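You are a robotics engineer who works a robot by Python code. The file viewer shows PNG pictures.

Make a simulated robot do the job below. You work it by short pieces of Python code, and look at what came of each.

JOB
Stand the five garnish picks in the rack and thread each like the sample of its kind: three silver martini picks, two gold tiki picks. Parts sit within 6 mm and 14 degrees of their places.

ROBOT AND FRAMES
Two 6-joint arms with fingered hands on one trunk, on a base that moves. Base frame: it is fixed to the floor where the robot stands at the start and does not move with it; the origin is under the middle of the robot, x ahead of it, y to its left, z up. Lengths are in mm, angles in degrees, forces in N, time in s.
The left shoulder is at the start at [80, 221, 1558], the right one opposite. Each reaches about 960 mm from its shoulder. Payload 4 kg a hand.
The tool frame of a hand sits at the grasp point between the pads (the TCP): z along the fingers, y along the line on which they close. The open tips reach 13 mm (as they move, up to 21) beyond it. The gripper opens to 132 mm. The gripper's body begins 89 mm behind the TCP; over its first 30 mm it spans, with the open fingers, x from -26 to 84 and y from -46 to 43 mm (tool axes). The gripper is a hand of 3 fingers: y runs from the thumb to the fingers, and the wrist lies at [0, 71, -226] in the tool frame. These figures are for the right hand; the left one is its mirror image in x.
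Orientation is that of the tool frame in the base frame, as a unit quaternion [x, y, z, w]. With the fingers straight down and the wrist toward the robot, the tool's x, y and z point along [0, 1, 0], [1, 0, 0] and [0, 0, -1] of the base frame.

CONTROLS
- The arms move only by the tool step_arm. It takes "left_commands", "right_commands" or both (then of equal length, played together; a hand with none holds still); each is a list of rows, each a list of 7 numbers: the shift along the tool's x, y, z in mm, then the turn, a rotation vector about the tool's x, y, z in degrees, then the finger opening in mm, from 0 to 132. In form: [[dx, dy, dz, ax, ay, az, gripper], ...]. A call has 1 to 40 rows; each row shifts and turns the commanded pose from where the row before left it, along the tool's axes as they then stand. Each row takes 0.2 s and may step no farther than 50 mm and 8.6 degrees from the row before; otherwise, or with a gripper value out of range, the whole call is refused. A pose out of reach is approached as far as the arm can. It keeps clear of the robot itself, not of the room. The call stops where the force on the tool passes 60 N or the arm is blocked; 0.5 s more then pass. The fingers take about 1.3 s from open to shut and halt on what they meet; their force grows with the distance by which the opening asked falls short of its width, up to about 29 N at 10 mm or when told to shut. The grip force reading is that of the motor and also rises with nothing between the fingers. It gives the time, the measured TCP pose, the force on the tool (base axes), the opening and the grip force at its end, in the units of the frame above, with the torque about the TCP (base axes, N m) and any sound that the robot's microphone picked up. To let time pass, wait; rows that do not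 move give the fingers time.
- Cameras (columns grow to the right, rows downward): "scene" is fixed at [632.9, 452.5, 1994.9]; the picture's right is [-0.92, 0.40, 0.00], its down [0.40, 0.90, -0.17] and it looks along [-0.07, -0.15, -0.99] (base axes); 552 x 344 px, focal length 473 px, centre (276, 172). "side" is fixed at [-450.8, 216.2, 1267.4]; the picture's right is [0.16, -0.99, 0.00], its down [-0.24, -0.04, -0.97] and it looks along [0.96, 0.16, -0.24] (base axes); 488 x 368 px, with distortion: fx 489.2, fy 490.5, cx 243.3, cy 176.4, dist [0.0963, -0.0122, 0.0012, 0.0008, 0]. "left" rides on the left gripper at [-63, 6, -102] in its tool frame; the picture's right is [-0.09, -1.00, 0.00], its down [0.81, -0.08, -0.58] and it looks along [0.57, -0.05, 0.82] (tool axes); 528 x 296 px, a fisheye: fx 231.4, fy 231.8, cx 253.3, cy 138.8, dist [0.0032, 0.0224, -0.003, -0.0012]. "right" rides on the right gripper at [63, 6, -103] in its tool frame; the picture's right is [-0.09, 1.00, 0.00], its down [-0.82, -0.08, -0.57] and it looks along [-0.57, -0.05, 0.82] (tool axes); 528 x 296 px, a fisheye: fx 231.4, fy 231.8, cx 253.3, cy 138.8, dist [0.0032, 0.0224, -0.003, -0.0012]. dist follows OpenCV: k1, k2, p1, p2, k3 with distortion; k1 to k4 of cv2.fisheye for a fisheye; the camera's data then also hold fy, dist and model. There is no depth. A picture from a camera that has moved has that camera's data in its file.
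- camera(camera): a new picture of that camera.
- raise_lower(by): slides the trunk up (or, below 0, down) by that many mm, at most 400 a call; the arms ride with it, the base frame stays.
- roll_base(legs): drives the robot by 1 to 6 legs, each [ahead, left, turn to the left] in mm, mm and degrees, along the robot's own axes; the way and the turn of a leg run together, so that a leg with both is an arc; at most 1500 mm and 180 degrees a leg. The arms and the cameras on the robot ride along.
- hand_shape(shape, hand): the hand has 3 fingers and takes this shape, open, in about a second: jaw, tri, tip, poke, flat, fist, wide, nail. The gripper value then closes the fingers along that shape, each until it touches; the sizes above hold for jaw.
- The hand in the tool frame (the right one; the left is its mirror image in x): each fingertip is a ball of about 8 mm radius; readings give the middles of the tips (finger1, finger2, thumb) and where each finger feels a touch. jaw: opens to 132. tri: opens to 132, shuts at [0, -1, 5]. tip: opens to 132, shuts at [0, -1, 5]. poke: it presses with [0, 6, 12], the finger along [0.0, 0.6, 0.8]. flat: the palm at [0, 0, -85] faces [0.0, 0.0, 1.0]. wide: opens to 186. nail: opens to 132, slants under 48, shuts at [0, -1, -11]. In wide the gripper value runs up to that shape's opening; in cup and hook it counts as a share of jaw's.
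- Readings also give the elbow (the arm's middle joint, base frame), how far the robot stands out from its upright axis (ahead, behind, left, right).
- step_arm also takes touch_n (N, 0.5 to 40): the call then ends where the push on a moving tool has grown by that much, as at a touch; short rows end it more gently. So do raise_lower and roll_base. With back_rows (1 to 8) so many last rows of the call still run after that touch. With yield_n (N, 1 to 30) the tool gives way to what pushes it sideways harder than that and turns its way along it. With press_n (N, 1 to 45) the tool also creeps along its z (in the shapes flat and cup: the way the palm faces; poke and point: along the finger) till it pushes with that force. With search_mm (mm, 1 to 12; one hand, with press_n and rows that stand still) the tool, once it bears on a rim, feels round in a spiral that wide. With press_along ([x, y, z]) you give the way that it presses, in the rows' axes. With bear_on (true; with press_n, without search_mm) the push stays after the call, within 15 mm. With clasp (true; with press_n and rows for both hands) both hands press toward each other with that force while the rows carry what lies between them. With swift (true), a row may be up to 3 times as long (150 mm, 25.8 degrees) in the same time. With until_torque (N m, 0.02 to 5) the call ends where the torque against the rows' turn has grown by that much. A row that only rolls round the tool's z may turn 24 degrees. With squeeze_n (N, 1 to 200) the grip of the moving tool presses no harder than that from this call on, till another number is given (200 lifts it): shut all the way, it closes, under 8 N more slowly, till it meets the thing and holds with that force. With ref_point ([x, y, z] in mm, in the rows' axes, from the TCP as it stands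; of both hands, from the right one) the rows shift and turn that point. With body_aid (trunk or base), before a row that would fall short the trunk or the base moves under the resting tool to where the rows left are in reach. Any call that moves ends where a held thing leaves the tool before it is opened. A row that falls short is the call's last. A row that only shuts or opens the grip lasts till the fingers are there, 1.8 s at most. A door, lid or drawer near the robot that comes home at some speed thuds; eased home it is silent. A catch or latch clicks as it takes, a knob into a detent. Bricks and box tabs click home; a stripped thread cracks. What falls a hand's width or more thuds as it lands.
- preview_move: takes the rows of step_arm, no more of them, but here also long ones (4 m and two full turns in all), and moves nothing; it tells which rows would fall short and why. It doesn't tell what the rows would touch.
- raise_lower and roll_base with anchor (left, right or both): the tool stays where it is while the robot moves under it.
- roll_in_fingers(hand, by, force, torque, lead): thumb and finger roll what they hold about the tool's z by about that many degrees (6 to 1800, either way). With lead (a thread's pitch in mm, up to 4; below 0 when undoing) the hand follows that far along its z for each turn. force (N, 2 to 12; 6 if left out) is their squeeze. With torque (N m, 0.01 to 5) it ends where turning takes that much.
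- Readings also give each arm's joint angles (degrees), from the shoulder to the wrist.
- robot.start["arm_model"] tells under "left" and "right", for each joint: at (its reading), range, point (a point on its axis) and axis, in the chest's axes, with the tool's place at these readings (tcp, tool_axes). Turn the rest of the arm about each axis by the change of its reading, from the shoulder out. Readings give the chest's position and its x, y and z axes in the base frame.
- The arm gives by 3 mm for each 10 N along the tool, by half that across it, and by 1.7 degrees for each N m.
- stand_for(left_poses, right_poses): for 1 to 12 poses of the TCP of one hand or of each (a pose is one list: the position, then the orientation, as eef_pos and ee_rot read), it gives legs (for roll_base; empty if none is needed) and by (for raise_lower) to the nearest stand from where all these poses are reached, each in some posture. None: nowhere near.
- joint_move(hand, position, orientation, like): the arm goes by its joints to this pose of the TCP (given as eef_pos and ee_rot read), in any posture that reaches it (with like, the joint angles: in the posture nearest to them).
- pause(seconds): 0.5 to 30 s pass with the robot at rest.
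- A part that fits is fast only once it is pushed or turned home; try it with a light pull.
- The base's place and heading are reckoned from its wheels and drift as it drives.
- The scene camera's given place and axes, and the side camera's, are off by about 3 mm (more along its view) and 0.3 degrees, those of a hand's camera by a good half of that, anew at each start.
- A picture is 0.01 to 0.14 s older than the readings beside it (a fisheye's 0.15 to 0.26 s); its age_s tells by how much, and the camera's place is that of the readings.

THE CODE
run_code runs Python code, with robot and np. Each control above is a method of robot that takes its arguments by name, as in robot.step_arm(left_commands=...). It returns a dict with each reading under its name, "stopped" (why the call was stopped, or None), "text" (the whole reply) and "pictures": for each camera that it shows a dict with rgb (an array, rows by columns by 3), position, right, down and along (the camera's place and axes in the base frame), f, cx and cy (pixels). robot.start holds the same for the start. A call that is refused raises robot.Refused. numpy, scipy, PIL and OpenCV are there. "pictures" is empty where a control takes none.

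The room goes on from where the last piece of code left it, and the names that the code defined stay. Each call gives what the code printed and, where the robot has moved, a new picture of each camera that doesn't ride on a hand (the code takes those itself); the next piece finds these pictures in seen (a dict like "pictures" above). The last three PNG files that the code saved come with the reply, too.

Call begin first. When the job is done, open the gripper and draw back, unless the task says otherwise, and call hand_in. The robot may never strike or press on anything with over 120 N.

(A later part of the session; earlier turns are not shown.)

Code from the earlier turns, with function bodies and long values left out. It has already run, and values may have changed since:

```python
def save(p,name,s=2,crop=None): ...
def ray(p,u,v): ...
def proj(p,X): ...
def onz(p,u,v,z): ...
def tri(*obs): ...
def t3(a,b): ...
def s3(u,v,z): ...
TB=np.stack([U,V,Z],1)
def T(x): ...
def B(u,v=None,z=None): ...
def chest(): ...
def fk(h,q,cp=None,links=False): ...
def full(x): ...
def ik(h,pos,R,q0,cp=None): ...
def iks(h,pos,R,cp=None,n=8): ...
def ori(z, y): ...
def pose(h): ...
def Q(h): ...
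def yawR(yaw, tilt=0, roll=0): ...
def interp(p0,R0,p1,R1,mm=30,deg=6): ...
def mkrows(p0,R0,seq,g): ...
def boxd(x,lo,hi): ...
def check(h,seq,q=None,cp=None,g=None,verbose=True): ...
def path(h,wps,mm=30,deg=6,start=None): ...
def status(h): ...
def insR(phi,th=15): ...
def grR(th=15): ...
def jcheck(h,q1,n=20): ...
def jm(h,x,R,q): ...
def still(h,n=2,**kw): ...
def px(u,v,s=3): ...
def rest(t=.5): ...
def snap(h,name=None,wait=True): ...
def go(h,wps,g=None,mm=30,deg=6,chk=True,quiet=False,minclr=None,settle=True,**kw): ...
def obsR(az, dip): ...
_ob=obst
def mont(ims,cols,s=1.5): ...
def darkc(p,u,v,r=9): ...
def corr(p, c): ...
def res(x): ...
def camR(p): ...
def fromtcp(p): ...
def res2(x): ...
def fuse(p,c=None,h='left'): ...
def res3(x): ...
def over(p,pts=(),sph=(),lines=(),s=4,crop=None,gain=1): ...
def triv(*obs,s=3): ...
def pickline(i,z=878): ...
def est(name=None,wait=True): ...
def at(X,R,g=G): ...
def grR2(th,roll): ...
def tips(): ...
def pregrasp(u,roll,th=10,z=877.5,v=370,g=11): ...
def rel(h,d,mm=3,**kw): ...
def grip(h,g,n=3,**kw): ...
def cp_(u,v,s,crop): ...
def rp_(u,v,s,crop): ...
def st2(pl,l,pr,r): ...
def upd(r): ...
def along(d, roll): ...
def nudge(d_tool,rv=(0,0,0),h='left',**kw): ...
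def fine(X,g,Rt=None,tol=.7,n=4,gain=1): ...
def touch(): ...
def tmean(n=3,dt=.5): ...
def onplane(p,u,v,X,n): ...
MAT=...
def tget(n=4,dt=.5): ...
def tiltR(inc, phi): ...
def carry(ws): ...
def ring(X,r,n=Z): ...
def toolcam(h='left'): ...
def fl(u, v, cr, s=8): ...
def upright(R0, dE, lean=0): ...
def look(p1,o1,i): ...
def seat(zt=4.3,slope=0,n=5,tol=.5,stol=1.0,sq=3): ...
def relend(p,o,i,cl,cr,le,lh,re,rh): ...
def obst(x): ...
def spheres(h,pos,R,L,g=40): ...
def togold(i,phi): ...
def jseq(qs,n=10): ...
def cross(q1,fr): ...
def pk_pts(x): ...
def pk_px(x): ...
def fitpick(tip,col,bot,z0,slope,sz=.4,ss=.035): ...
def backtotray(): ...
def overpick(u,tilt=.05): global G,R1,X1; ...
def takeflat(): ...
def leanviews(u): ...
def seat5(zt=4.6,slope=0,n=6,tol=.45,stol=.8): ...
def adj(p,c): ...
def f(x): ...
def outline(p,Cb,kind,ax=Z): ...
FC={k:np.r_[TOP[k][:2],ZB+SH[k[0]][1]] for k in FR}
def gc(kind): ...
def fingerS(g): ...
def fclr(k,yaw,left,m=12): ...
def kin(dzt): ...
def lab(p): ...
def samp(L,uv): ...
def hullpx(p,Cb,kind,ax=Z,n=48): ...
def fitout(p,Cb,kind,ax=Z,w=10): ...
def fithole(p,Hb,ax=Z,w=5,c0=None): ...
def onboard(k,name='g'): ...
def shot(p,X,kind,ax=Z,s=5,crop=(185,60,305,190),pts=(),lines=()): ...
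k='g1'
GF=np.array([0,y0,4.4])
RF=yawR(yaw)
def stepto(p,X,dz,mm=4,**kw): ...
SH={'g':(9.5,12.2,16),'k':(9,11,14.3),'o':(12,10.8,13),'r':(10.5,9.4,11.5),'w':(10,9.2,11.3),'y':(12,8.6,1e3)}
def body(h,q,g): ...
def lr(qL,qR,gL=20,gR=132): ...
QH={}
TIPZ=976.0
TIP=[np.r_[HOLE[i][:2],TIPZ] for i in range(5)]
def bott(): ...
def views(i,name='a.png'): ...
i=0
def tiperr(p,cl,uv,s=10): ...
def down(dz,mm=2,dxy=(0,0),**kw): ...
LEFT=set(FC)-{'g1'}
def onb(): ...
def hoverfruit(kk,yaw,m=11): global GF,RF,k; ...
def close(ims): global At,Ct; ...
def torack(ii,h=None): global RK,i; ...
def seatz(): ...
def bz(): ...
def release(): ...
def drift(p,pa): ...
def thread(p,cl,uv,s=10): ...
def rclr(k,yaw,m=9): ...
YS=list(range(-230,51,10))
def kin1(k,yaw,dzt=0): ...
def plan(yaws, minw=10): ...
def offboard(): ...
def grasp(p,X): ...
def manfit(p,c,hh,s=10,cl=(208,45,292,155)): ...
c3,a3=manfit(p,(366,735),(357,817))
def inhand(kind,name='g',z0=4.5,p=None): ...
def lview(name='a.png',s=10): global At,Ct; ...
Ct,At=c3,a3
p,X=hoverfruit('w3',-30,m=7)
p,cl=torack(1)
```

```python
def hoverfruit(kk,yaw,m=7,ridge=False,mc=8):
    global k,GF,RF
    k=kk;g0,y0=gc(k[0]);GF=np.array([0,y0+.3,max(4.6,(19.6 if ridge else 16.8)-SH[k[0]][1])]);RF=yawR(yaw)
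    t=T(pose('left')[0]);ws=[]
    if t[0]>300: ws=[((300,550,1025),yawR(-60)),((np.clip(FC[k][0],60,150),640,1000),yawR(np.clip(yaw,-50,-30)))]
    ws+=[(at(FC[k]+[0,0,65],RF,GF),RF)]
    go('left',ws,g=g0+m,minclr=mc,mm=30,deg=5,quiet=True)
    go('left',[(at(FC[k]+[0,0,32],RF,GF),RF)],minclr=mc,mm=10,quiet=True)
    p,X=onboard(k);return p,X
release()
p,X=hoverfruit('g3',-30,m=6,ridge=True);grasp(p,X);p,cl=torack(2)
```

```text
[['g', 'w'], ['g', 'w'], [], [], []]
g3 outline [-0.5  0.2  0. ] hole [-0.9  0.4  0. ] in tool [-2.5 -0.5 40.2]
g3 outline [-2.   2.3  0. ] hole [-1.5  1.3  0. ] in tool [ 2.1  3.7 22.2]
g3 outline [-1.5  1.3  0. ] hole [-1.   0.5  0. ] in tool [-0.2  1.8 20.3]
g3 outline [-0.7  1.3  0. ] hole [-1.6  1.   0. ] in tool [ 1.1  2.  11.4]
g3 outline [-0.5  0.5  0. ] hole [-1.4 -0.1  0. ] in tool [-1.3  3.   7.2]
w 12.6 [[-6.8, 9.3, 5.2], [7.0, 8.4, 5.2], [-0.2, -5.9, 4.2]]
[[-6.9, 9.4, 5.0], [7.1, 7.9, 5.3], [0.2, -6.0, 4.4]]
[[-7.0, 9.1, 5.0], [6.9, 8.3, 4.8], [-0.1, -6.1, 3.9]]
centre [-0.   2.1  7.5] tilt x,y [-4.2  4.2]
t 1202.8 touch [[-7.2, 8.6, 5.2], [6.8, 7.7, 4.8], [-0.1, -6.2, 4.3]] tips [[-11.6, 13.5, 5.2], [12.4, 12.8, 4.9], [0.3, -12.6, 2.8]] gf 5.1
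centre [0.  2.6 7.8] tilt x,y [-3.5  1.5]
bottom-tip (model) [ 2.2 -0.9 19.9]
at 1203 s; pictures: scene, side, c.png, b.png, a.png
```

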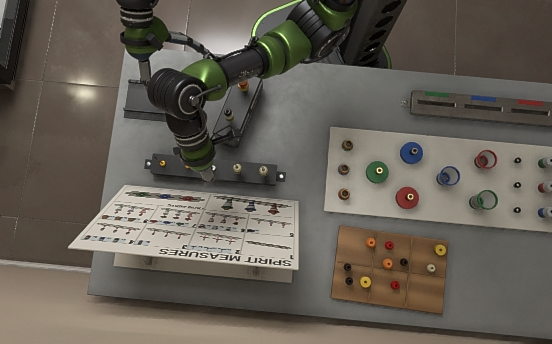

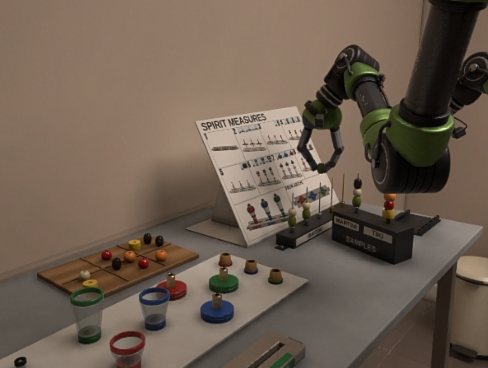

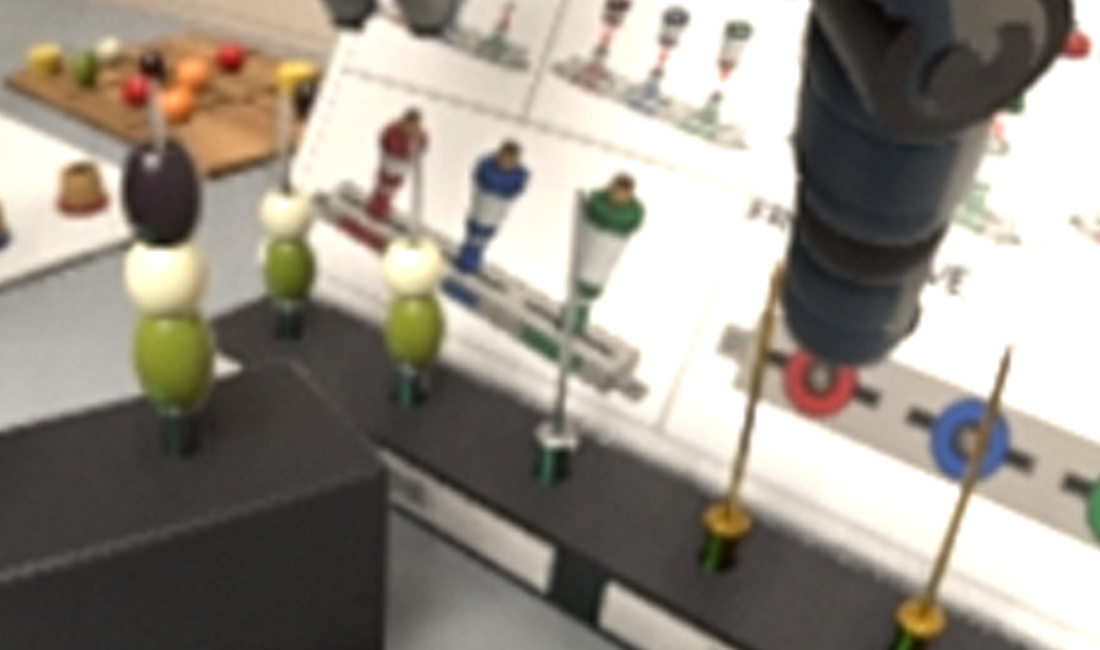

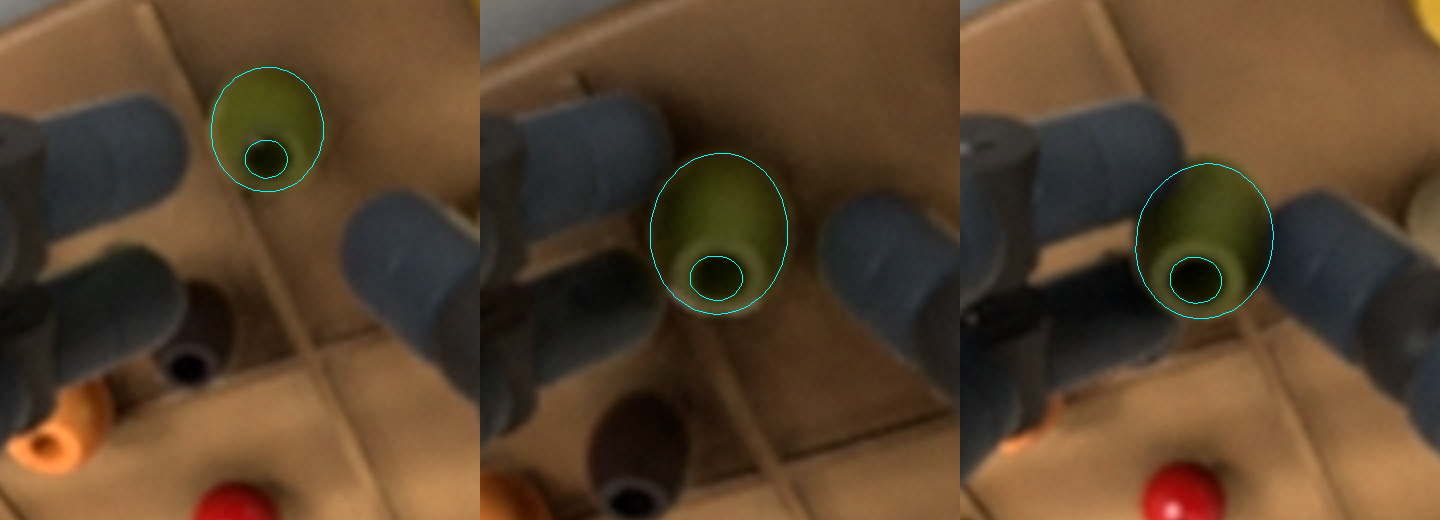

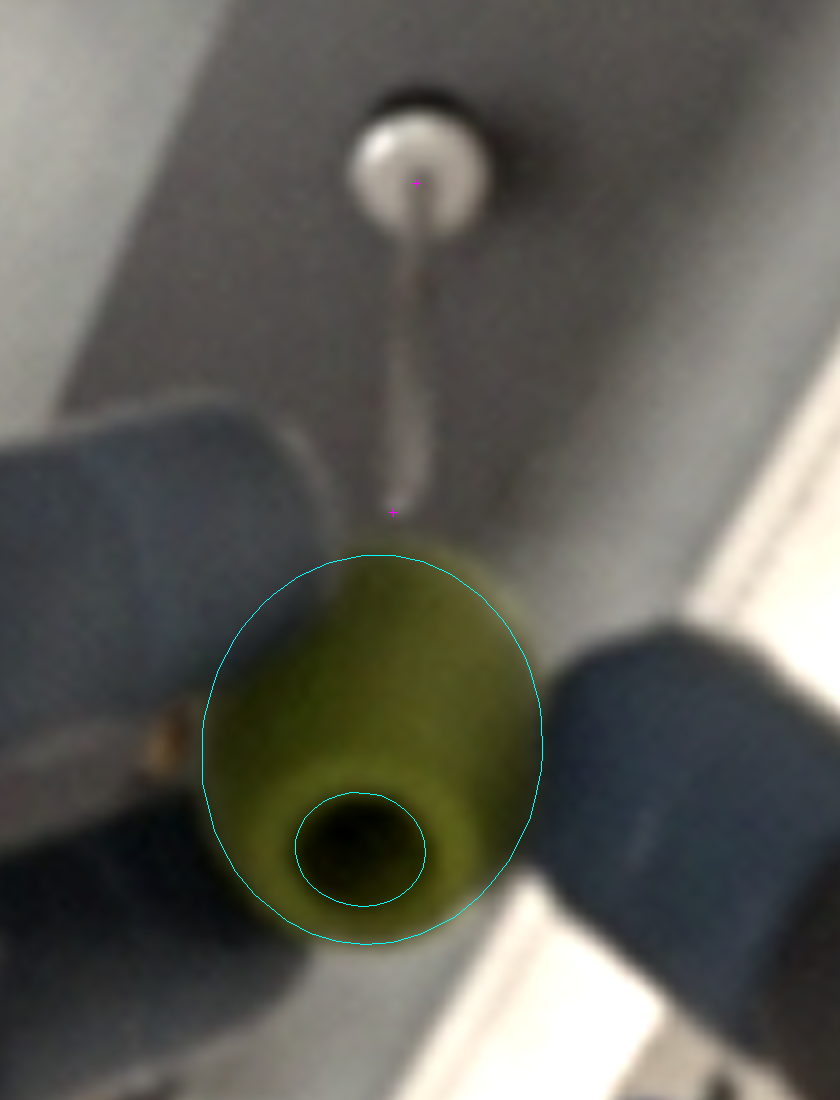

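```python
thread(p,cl,(400,520))
```

```text
tip-model [ 2.5 -0.2  0. ] tip-bottom [  0.3   0.7 -19.9]
corr 0.99 n 1005 left over [-0.2 -0.3 -0. ] h 6.0
STOPPED stopped in row 6 (left hand): the force on the tool changed by as much as was asked; the commanded pose now lies on the row's line, as far along as the tool got
bottom 897.5 seat 897.8 F [-0.15  0.26  1.9 ] [[-7.1, 9.2, 5.5], [6.4, 7.7, 4.9], [-0.5, -6.3, 5.1]]
at 1216 s; pictures: scene, side, a.png
```

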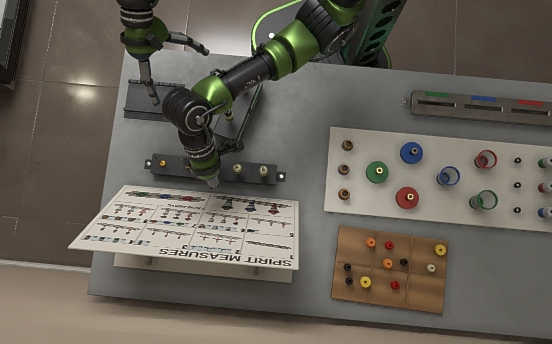

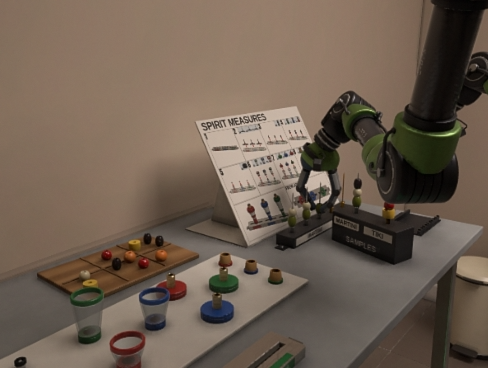

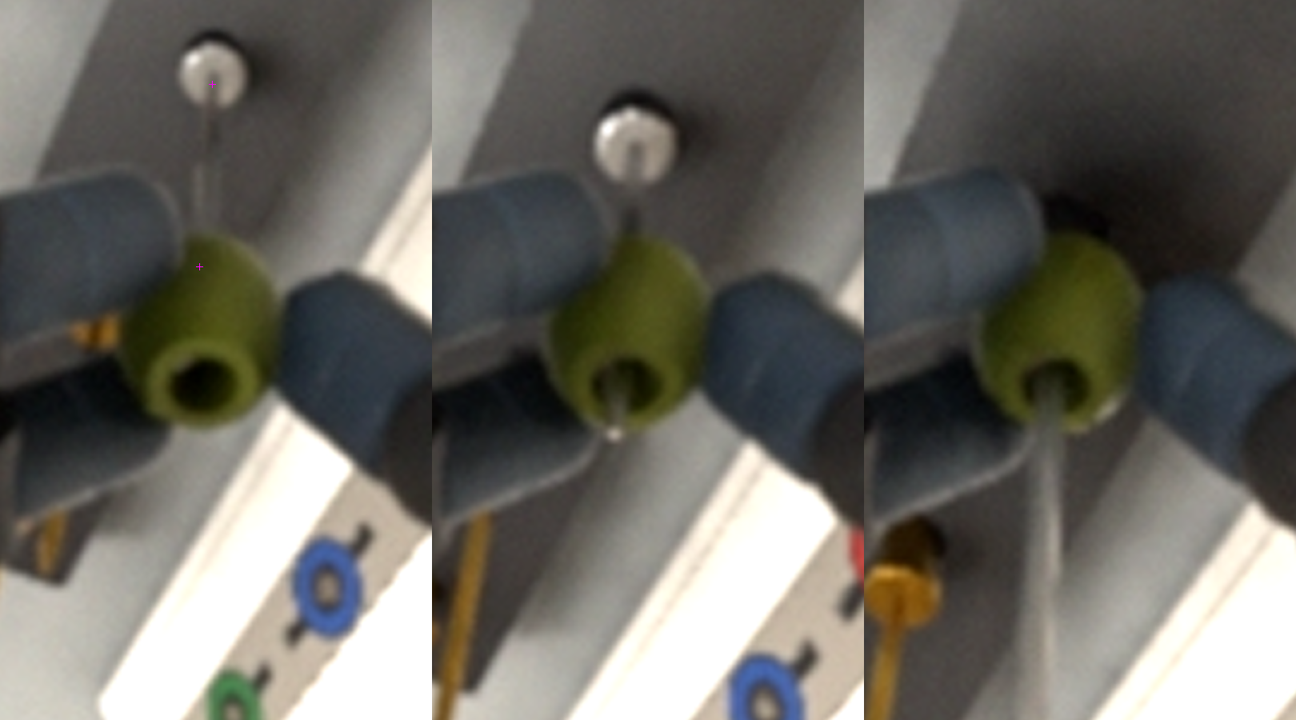

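```python
release()
go('right',[((760,320,1020),obsR(148,60))],minclr=10);print([int(min(lr(a,Q('right')) for a in QH[j])) for j in range(5)])
print([(y,round(rclr('w1',y,5),1),round(fclr('w1',y,LEFT,5),1)) for y in(-25,-20,-17,-14,-10)])
p,X=hoverfruit('w1',-17,m=5);grasp(p,X);p,cl=torack(2)
```

```text
[['g', 'w'], ['g', 'w'], ['g'], [], []]
right T [ 762.28  322.76 1019.9 ] z [-0.423, 0.265, -0.866] y [-0.532, -0.847, 0.001] F [ 0.55  0.87 -0.1 ] w 132.0 gf 0.0 q [ -18.   36.   68. -147.   68.   -2.] t 1225.0
[304, 288, 245, 209, 160]
[(-25, np.float64(1.1), np.float64(11.2)), (-20, np.float64(2.1), np.float64(11.6)), (-17, np.float64(1.4), np.float64(12.1)), (-14, np.float64(0.8), np.float64(12.8)), (-10, np.float64(0.0), np.float64(14.0))]
w1 outline [-2.   1.1  0. ] hole [-1.9  0.6  0. ] in tool [-2.9 -0.9 41.9]
w1 outline [-2.   2.2  0. ] hole [-2.   1.7  0. ] in tool [-0.5  1.9 21.9]
w1 outline [-1.   1.1  0. ] hole [-1.   0.5  0. ] in tool [-0.1  1.9 12.2]
w1 outline [-1.7  1.1  0. ] hole [-1.7  0.6  0. ] in tool [-0.3  2.1  8.9]
w 8.1 [[-6.8, 8.2, 5.8], [7.0, 7.8, 6.3], [0.2, -5.0, 5.1]]
[[-6.3, 8.4, 5.8], [7.4, 8.1, 5.7], [0.2, -5.0, 5.4]]
[[-6.8, 8.4, 6.3], [6.7, 7.7, 5.9], [0.3, -5.0, 4.9]]
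centre [-0.   2.8  9.1] tilt x,y [-3.1  2.5]
t 1260.9 touch [[-7.4, 7.3, 6.2], [7.4, 7.8, 5.6], [0.1, -6.2, 5.8]] tips [[-12.3, 11.7, 5.4], [12.2, 11.9, 4.6], [-0.2, -11.8, 3.8]] gf 4.7
centre [0.  2.5 9.6] tilt x,y [-3.3  1.2]
bottom-tip (model) [ 2.1  1.2 18.7]
at 1261 s; pictures: scene, side, c.png, b.png, a.png
```

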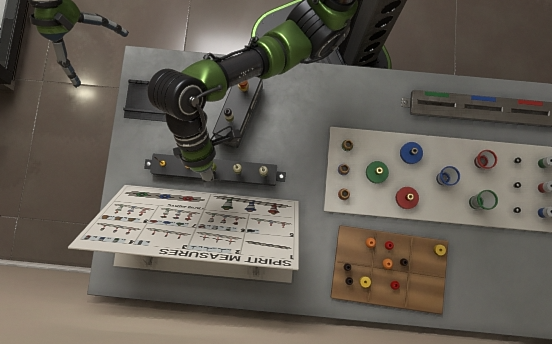

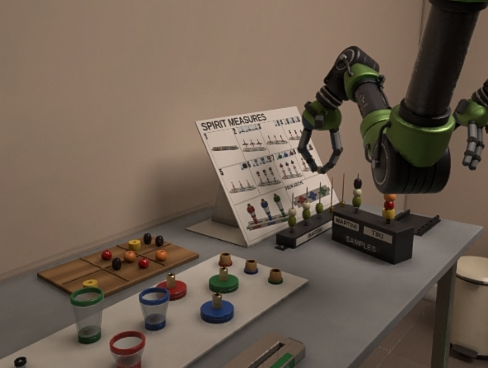

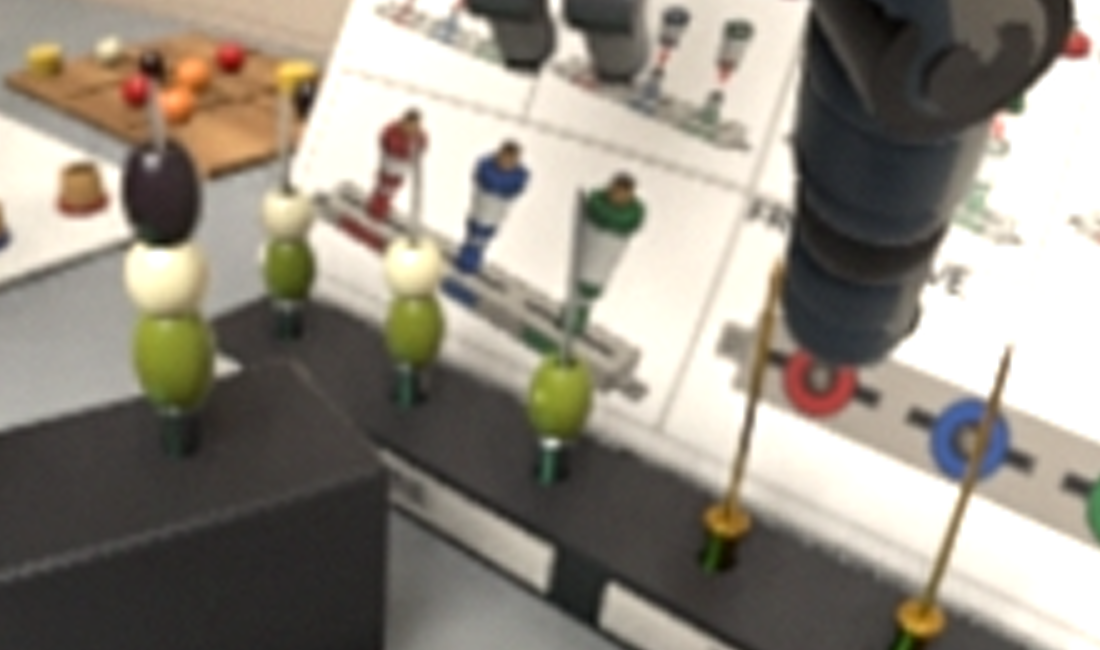

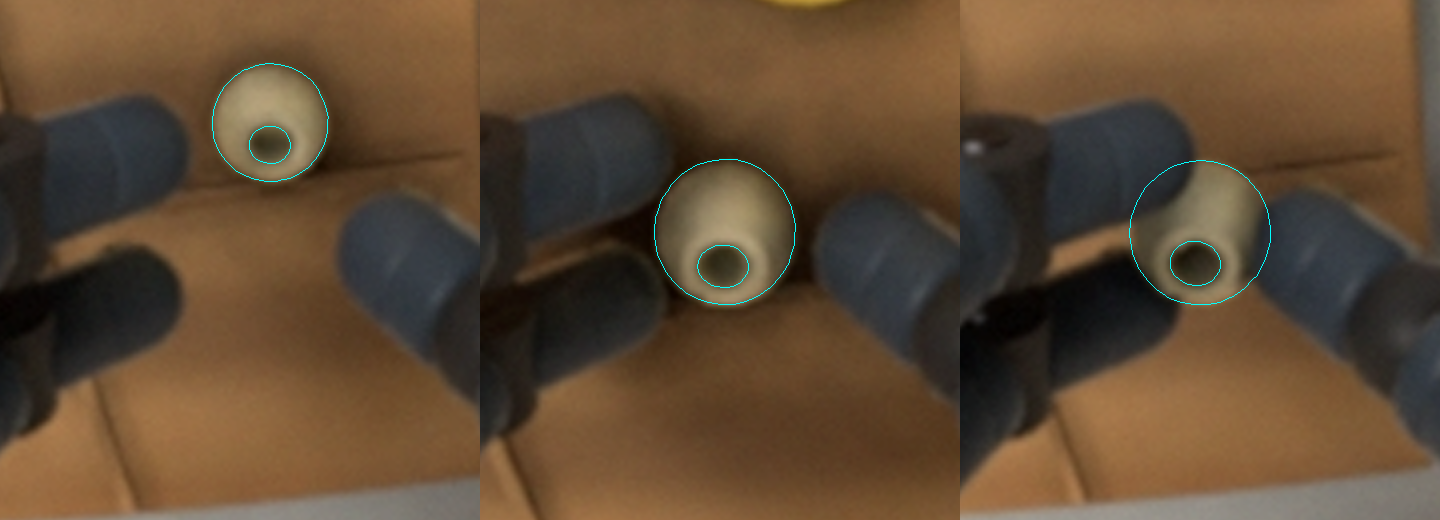

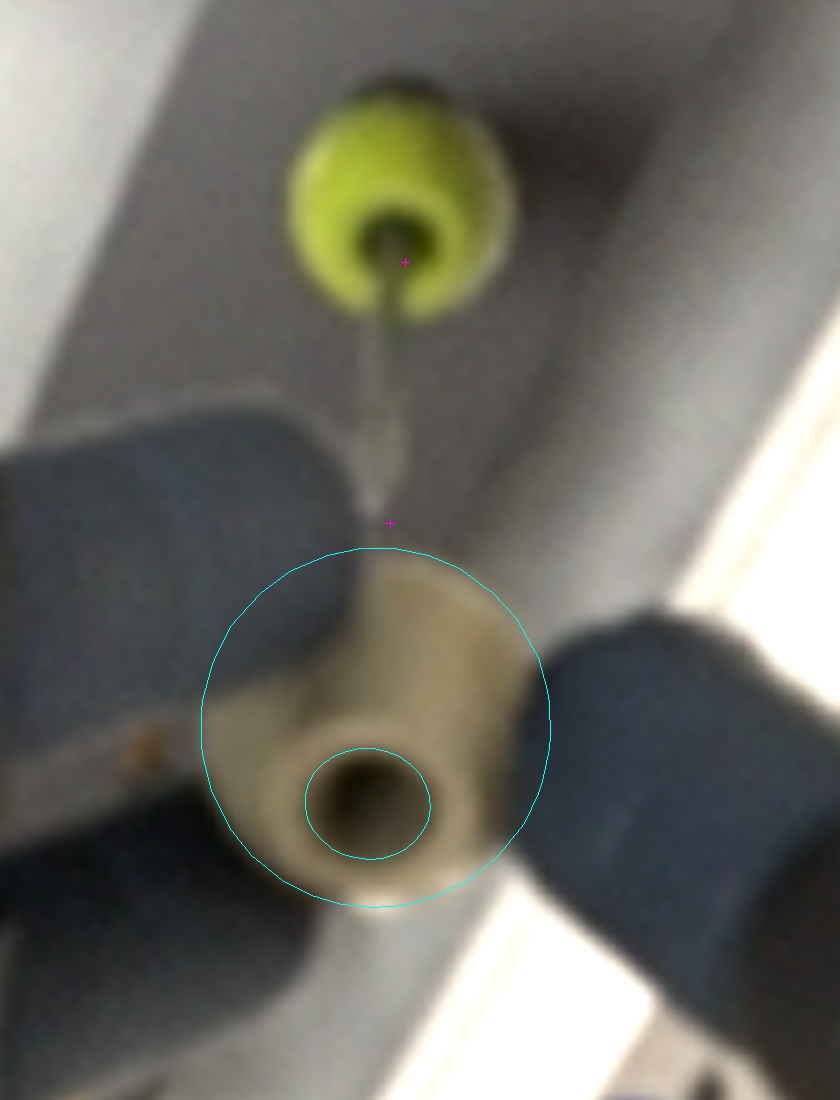

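```python
thread(p,cl,(377,513))
```

```text
tip-model [1.8 0.1 0. ] tip-bottom [ -0.3  -1.1 -18.7]
corr 0.99 n 1709 left over [0.8 0.1 0. ] h 6.6
STOPPED stopped in row 6 (left hand): the force on the tool changed by as much as was asked; the commanded pose now lies on the row's line, as far along as the tool got
bottom 920.9 seat 922.1999999999999 F [0.17 0.32 0.2 ] [[-7.2, 6.5, 6.4], [6.8, 7.6, 6.1], [0.2, -6.6, 6.3]]
at 1273 s; pictures: scene, side, a.png
```

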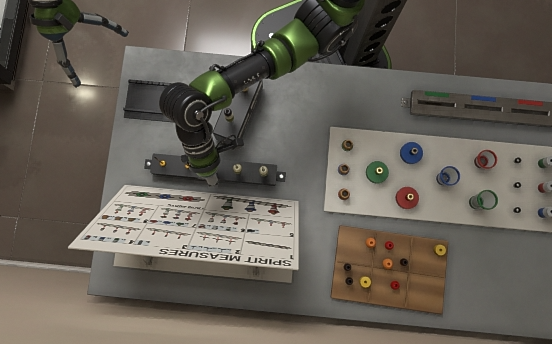

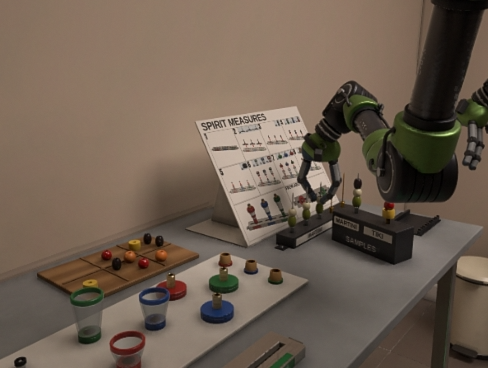

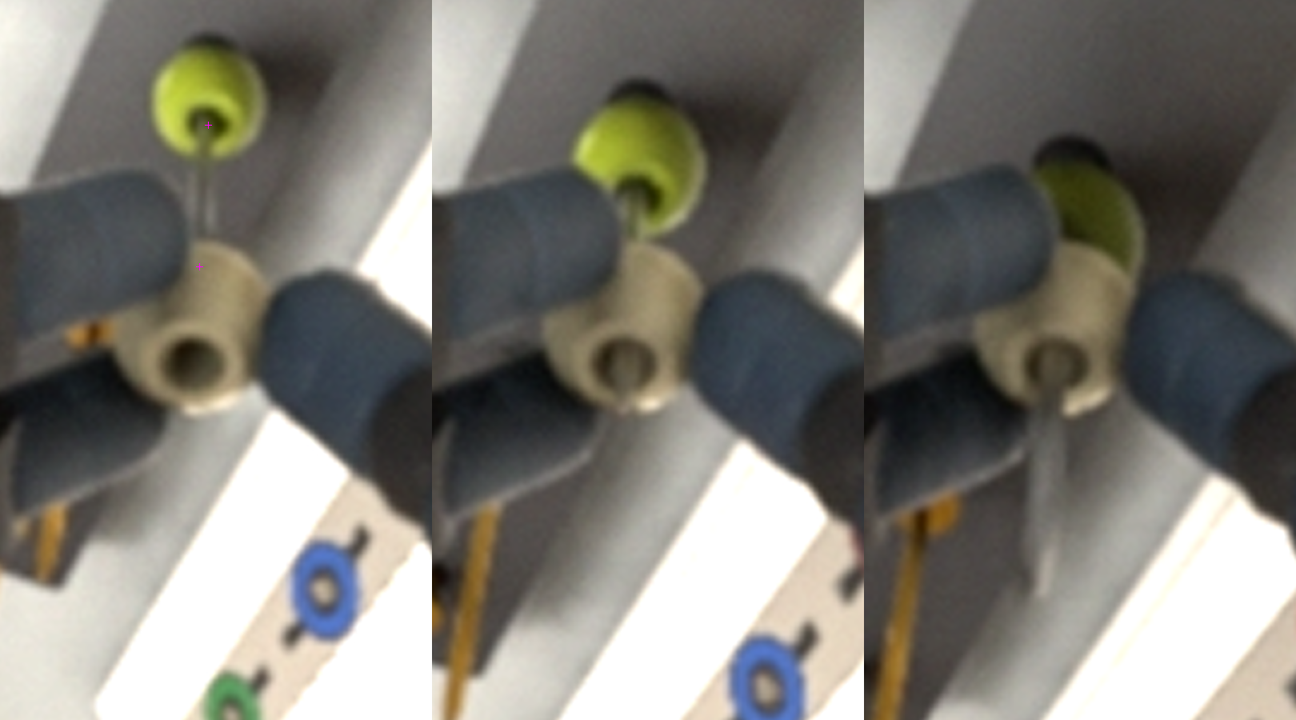

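```python
release()
ks=sorted(LEFT)
for ys in([y for y in YS if y>-85],YS): print(plan(ys))
sc=seen['scene'];sd=seen['side']
print('green glass rim',T(tri((sc,485,201),(sd,86,296))[0]),'blue',T(tri((sc,450,176),(sd,153,296))[0]))
p,X=hoverfruit('y2',-40,m=8,mc=0);grasp(p,X)
```

```text
[['g', 'w'], ['g', 'w'], ['g', 'w'], [], []]
((np.float64(1.7701036764288922), np.float64(73.64119458034588)), (('y1', -70, 'n2.9 r-1.5 k31'), ('r1', -60, 'n1.8 r4.8 k33'), ('o2', -40, 'n6.8 r-1.3 k66'), ('k1', -30, 'n5.8 r-1.4 k12'), ('k2', -40, 'n9.0 r14.8 k20'), ('k3', -30, 'n9.0 r-0.9 k41'), ('y2', -40, 'n9.0 r34.0 k10'), ('r2', -40, 'n9.0 r4.2 k45'), ('o1', 0, 'n9.0 r2.1 k54')))
((5, np.float64(86.58515746458049)), (('k1', -140, 'n9.0 r-0.9 k51'), ('k2', -60, 'n9.0 r14.2 k33'), ('y1', 0, 'n9.0 r0.7 k39'), ('r1', -140, 'n9.0 r7.0 k38'), ('o2', -100, 'n6.6 r3.1 k70'), ('k3', -30, 'n9.0 r-0.9 k41'), ('y2', -40, 'n9.0 r34.0 k10'), ('r2', -40, 'n9.0 r4.2 k45'), ('o1', 0, 'n9.0 r2.1 k54')))
green glass rim [-127.65  549.16  929.56] blue [-51.46 495.85 914.7 ]
y2 outline [-2.4 -0.1  0. ] hole [-2.  -0.2  0. ] in tool [-3.   0.2 41.3]
y2 outline [-0.8 -0.1  0. ] hole [-0.7 -0.4  0. ] in tool [ 1.   1.8 22.9]
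y2 outline [-2.2  0.4  0. ] hole [-2.3  0.   0. ] in tool [ 0.5  2.2 11. ]
y2 outline [-2.4  0.7  0. ] hole [-2.5  0.4  0. ] in tool [-0.4  1.8  8.7]
w 16.9 [[-6.9, 11.7, 4.9], [7.2, 11.0, 4.8], [-0.1, -8.7, 4.3]]
[[-6.7, 12.1, 4.7], [7.0, 11.0, 4.9], [-0.3, -8.9, 3.6]]
[[-7.3, 10.9, 4.6], [6.7, 11.0, 4.8], [-0.2, -9.8, 3.6]]
centre [0.  1.7 9. ] tilt x,y [-0.8  0.4]
at 1306 s; pictures: scene, side, c.png, b.png
```

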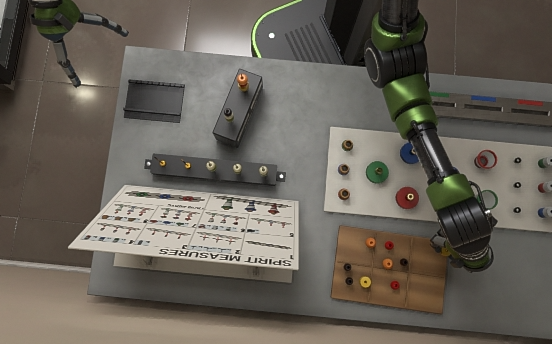

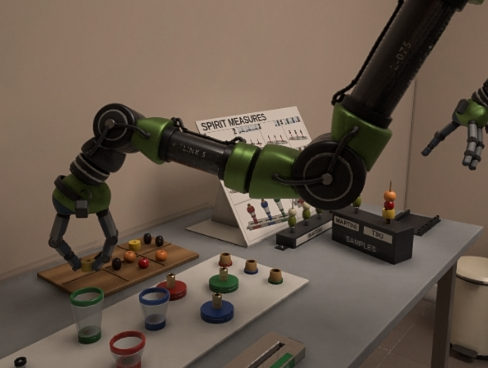

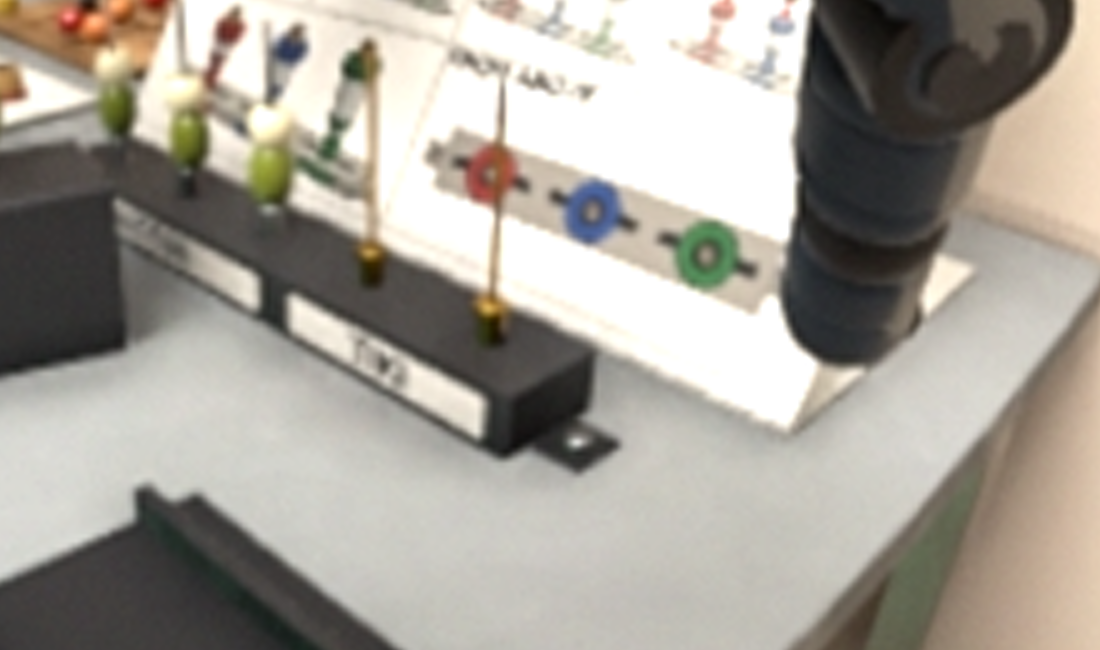

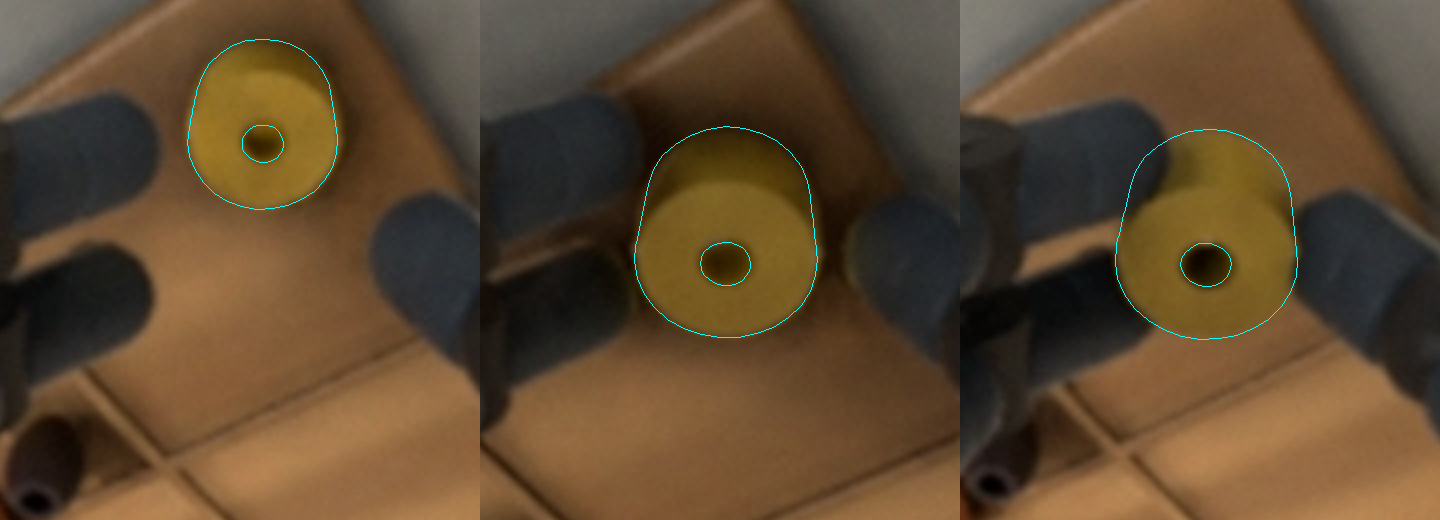

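```python
def _ob2(x):
    d=_ob(x); m=[boxd(x,[-450,380,860],[-20,600,942]),boxd(x,[-450,380,860],[228,600,866])]
    for c in MAT[:3]: m.append(boxd(x,[c[0]-14,c[1]-14,860],[c[0]+14,c[1]+14,c[2]+3]))
    for c in MAT[3:6]: m.append(boxd(x,[c[0]-26,c[1]-26,860],[c[0]+26,c[1]+26,c[2]+3]))
    d['mat']=np.min(m,0); return d
p,cl=torack(4,h=33);status('left')
```

```text
t 1315.3 touch [[-6.8, 12.0, 4.8], [6.7, 10.5, 5.2], [-0.1, -8.8, 3.6]] tips [[-11.6, 15.8, 4.7], [12.1, 15.6, 4.6], [-0.3, -16.8, 4.2]] gf 3.6
centre [-0.   2.   9.2] tilt x,y [-3.1  1.3]
bottom-tip (model) [ 3.2  1.7 35.2]
left T [ 625.22  530.95 1028.92] z [-0.001, 0.004, -1.0] y [0.039, -0.999, -0.004] F [-0.61 -0.34 -0.5 ] w 16.0 gf 3.2 q [   6.   27.   91.  -33.  -92. -132.] t 1315.8
at 1316 s; pictures: scene, side, a.png
```

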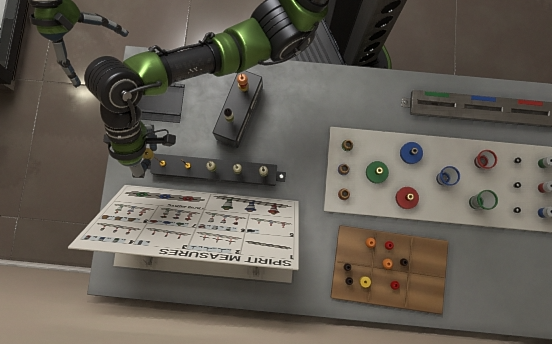

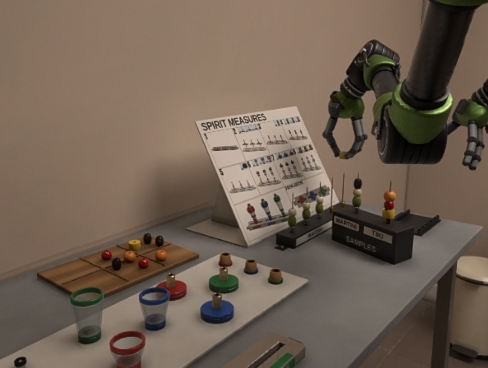

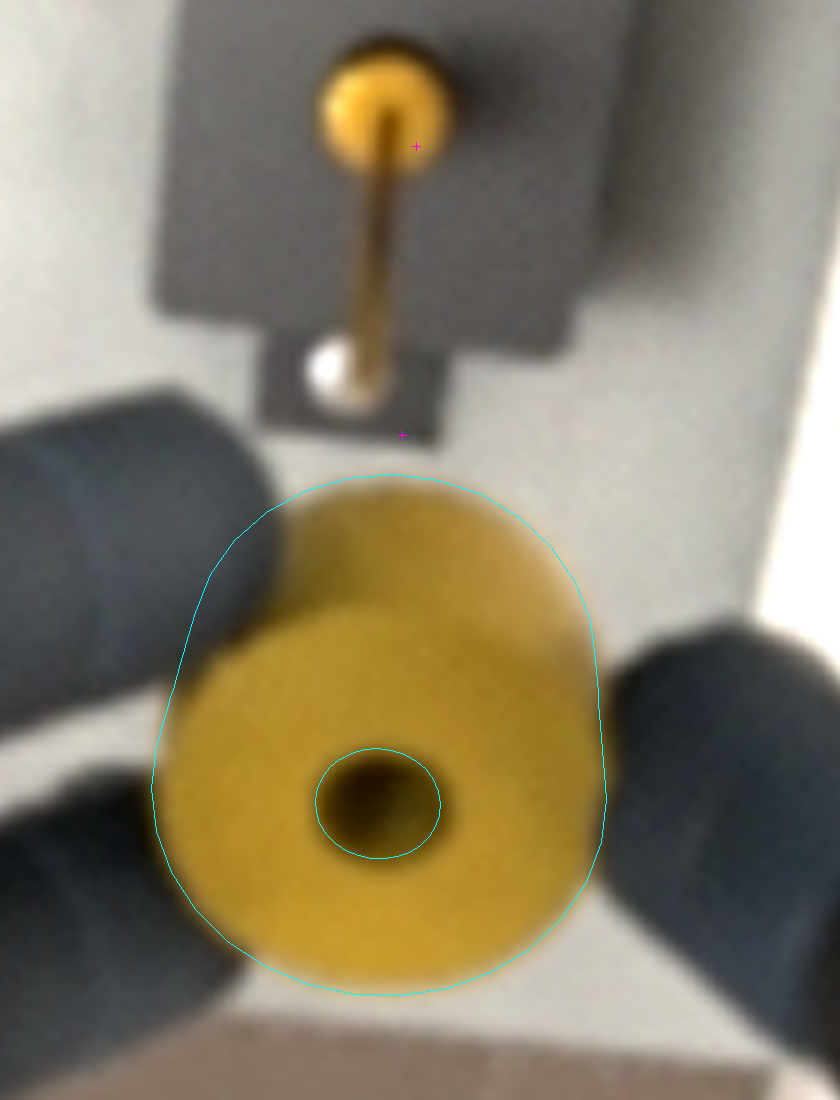

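```python
Ct=np.array([0,1.9,9.0]);At=np.array([-.01,0,-1.]);thread(p,cl,(365,400))
```

```text
tip-model [ 0.9 -1.2  0. ] tip-bottom [ -2.   -2.8 -35.3]
corr 0.99 n 1005 left over [-0.2 -0.4  0. ] h 4.6
bottom 897.1 seat 897.8 F [-0.86  0.32  1.6 ] [[-7.4, 12.3, 5.4], [7.1, 12.3, 4.3], [0.4, -9.6, 4.6]]
at 1329 s; pictures: scene, side, a.png
```

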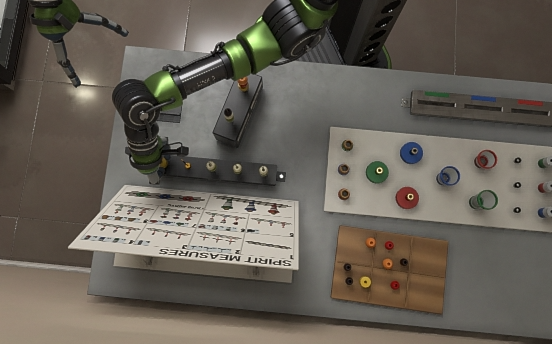

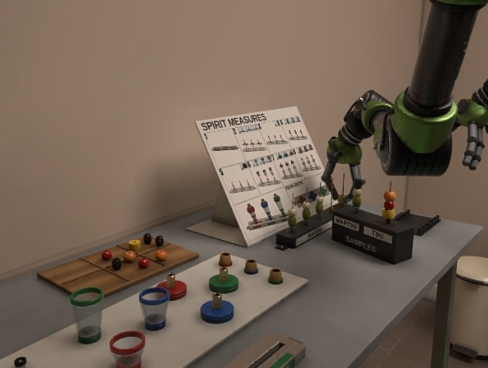

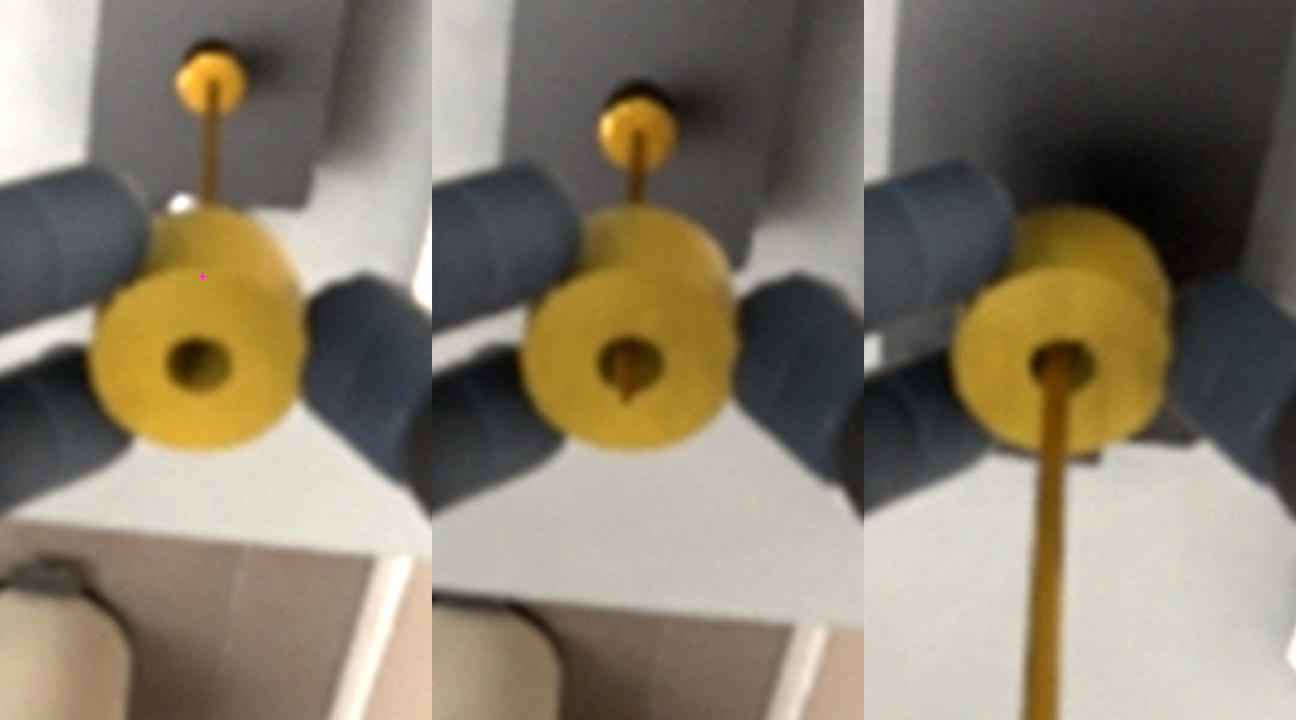

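```python
release()
def fclr2(a,yaw,left,m=5,ridge=False,who=False):
    g,y0=gc(a[0]);R=TB.T@yawR(yaw);z=max(4.6,(19.6 if ridge else 16.8)-SH[a[0]][1]);t=FC[a]-R@np.array([0,y0,z]);c,r=fingerS(g+m);c=t+c@R.T;best=(99,'')
    for j in left:
        if j==a: continue
        rr,h,aa=SH[j[0]];zz=np.linspace(0,h,8);rad=rr*np.sqrt(1-(zz/aa)**2);q=np.linalg.norm(c[:,:2]-FC[j][:2],axis=1)
        d=np.hypot(np.maximum(q[:,None]-rad[None],0),c[:,2:3]-FC[j][2]-zz[None]).min(1)-r
        best=min(best,(d.min(),j))
    return best
for a in sorted(LEFT):
    out=[]
    for y in range(-75,41,5):
        kk=kin1(a,y);rc=rclr(a,y,5);n,j=fclr2(a,y,LEFT,5,rc<1.5)
        if kk>0 and n>2: out.append('%d:n%.0f(%s)/r%.1f/k%d'%(y,n,j,rc,kk))
    print(a,' '.join(out))
```

```text
[['g', 'w'], ['g', 'w'], ['g', 'w'], [], ['y']]
k1 -40:n3(k2)/r-1.0/k22 -35:n4(y1)/r-1.1/k17 -30:n4(y1)/r-1.4/k12 -25:n4(y1)/r-1.3/k7 -20:n5(y1)/r-1.4/k3 -15:n6(y1)/r-1.5/k0 20:n5(k2)/r-1.5/k0 25:n3(k2)/r-1.4/k2
k2 
k3 -65:n3(r1)/r-1.4/k64 -60:n4(o2)/r-1.3/k64 -55:n2(o2)/r-1.5/k64
o1 -70:n14(o2)/r-1.5/k32 -65:n12(o2)/r-1.3/k33 -60:n10(o2)/r-1.4/k33 -55:n9(o2)/r-1.4/k34 -50:n8(o2)/r-1.4/k35 -45:n8(o2)/r-1.5/k36 -40:n9(o2)/r-1.3/k37 -35:n8(r1)/r-0.9/k39 -30:n6(r1)/r-1.1/k41 -25:n4(r1)/r-0.2/k43 -20:n2(r1)/r0.6/k45 15:n2(r1)/r0.3/k54 20:n4(r1)/r-0.6/k55 25:n6(r1)/r-1.5/k55
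o2 -45:n2(r1)/r-1.2/k74 -40:n4(r1)/r-1.3/k76 -35:n6(r1)/r-1.4/k78 -30:n7(o1)/r-1.2/k80 -25:n5(k3)/r-1.4/k82 -20:n3(k3)/r-1.5/k85 40:n2(k3)/r-0.5/k38
r1 -60:n3(k3)/r4.8/k33
r2 -25:n4(o2)/r1.6/k50 -20:n7(o2)/r1.1/k49 -15:n9(o2)/r0.8/k49 -10:n11(o2)/r0.8/k49 -5:n13(o2)/r0.9/k44 0:n14(o2)/r0.9/k38 5:n15(y1)/r0.8/k32 10:n14(y1)/r0.9/k25 15:n14(y1)/r1.2/k19 20:n12(y1)/r1.7/k13 25:n13(y1)/r2.5/k8
y1 -75:n8(k1)/r-0.7/k30 -70:n6(k1)/r-1.5/k31 -65:n4(k1)/r-1.4/k33 -60:n2(k1)/r-1.2/k35
at 1335 s; pictures: scene, side, c.png
```

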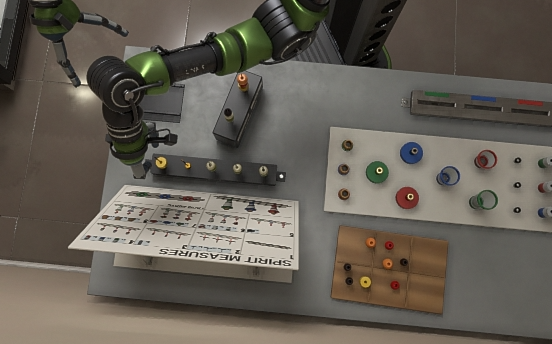

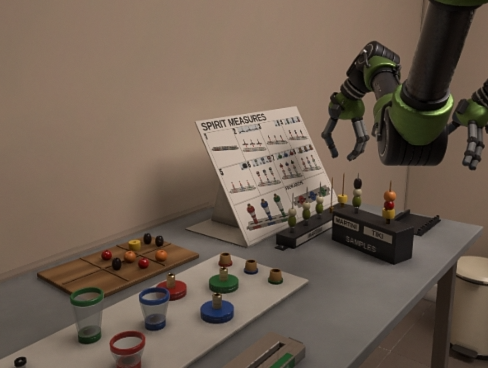

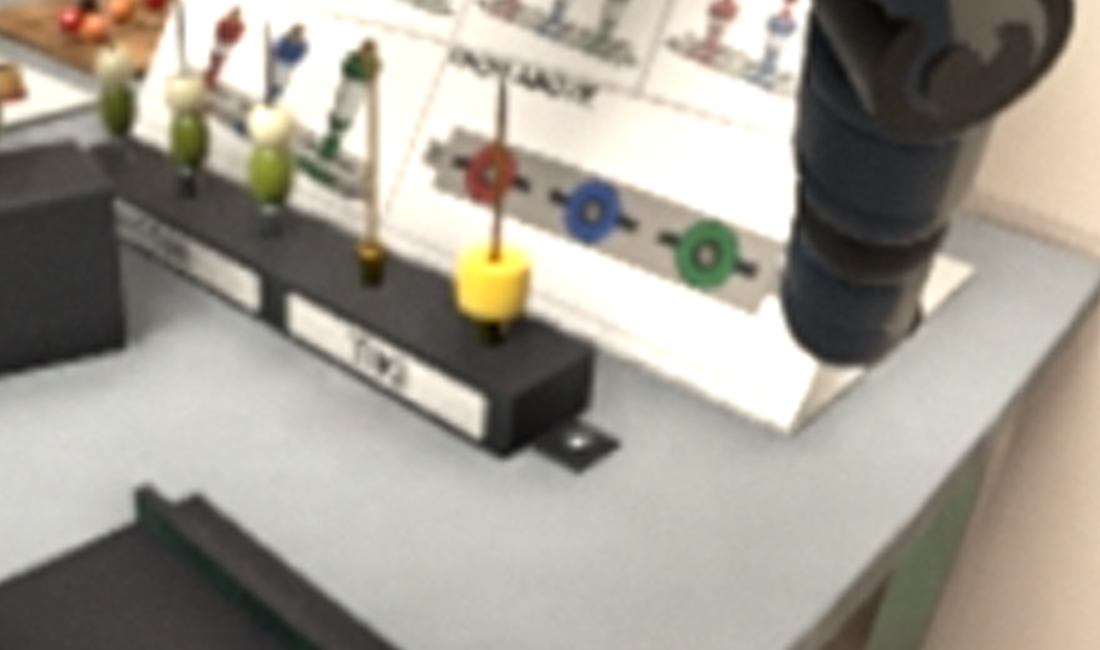

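```python
p,X=hoverfruit('y1',-71,m=6,ridge=True);status('left');grasp(p,X);p,cl=torack(3,h=32)
```

```text
y1 outline [-1.2  1.1  0. ] hole [-1.   0.7  0. ] in tool [-1.6  0.6 42.5]
left T [128.43 755.95 919.59] z [0.002, -0.0, -1.0] y [0.323, -0.946, 0.001] F [-0.63  0.11  0.1 ] w 26.9 gf 0.1 q [  66.   24.   76.  -10.  -62. -164.] t 1343.4
y1 outline [-1.2  1.   0. ] hole [-1.5  0.7  0. ] in tool [ 0.2  1.1 27.2]
y1 outline [-1.8  1.2  0. ] hole [-2.3  1.   0. ] in tool [-1.1  2.1 14.4]
y1 outline [-1.9  1.6  0. ] hole [-2.2  1.4  0. ] in tool [ 0.8  1.4 11.2]
w 15.5 [[-7.6, 9.1, 6.2], [8.0, 11.8, 6.4], [1.0, -9.4, 6.1]]
[[-8.3, 9.2, 5.8], [8.0, 11.5, 5.9], [1.4, -9.8, 5.3]]
[[-8.6, 10.0, 6.2], [7.6, 13.4, 6.6], [0.9, -9.4, 5.0]]
centre [-0.   2.  10.5] tilt x,y [0.1 1.1]
t 1371.2 touch [[-8.0, 8.8, 4.7], [8.0, 12.1, 6.2], [1.4, -10.0, 5.4]] tips [[-12.0, 13.6, 5.1], [12.2, 18.1, 5.3], [-1.2, -17.5, 4.3]] gf 5.1
centre [ 0.   1.3 10.2] tilt x,y [-0.8  0.4]
bottom-tip (model) [ 1.7  4.  32.7]
at 1372 s; pictures: scene, side, b.png, a.png
```

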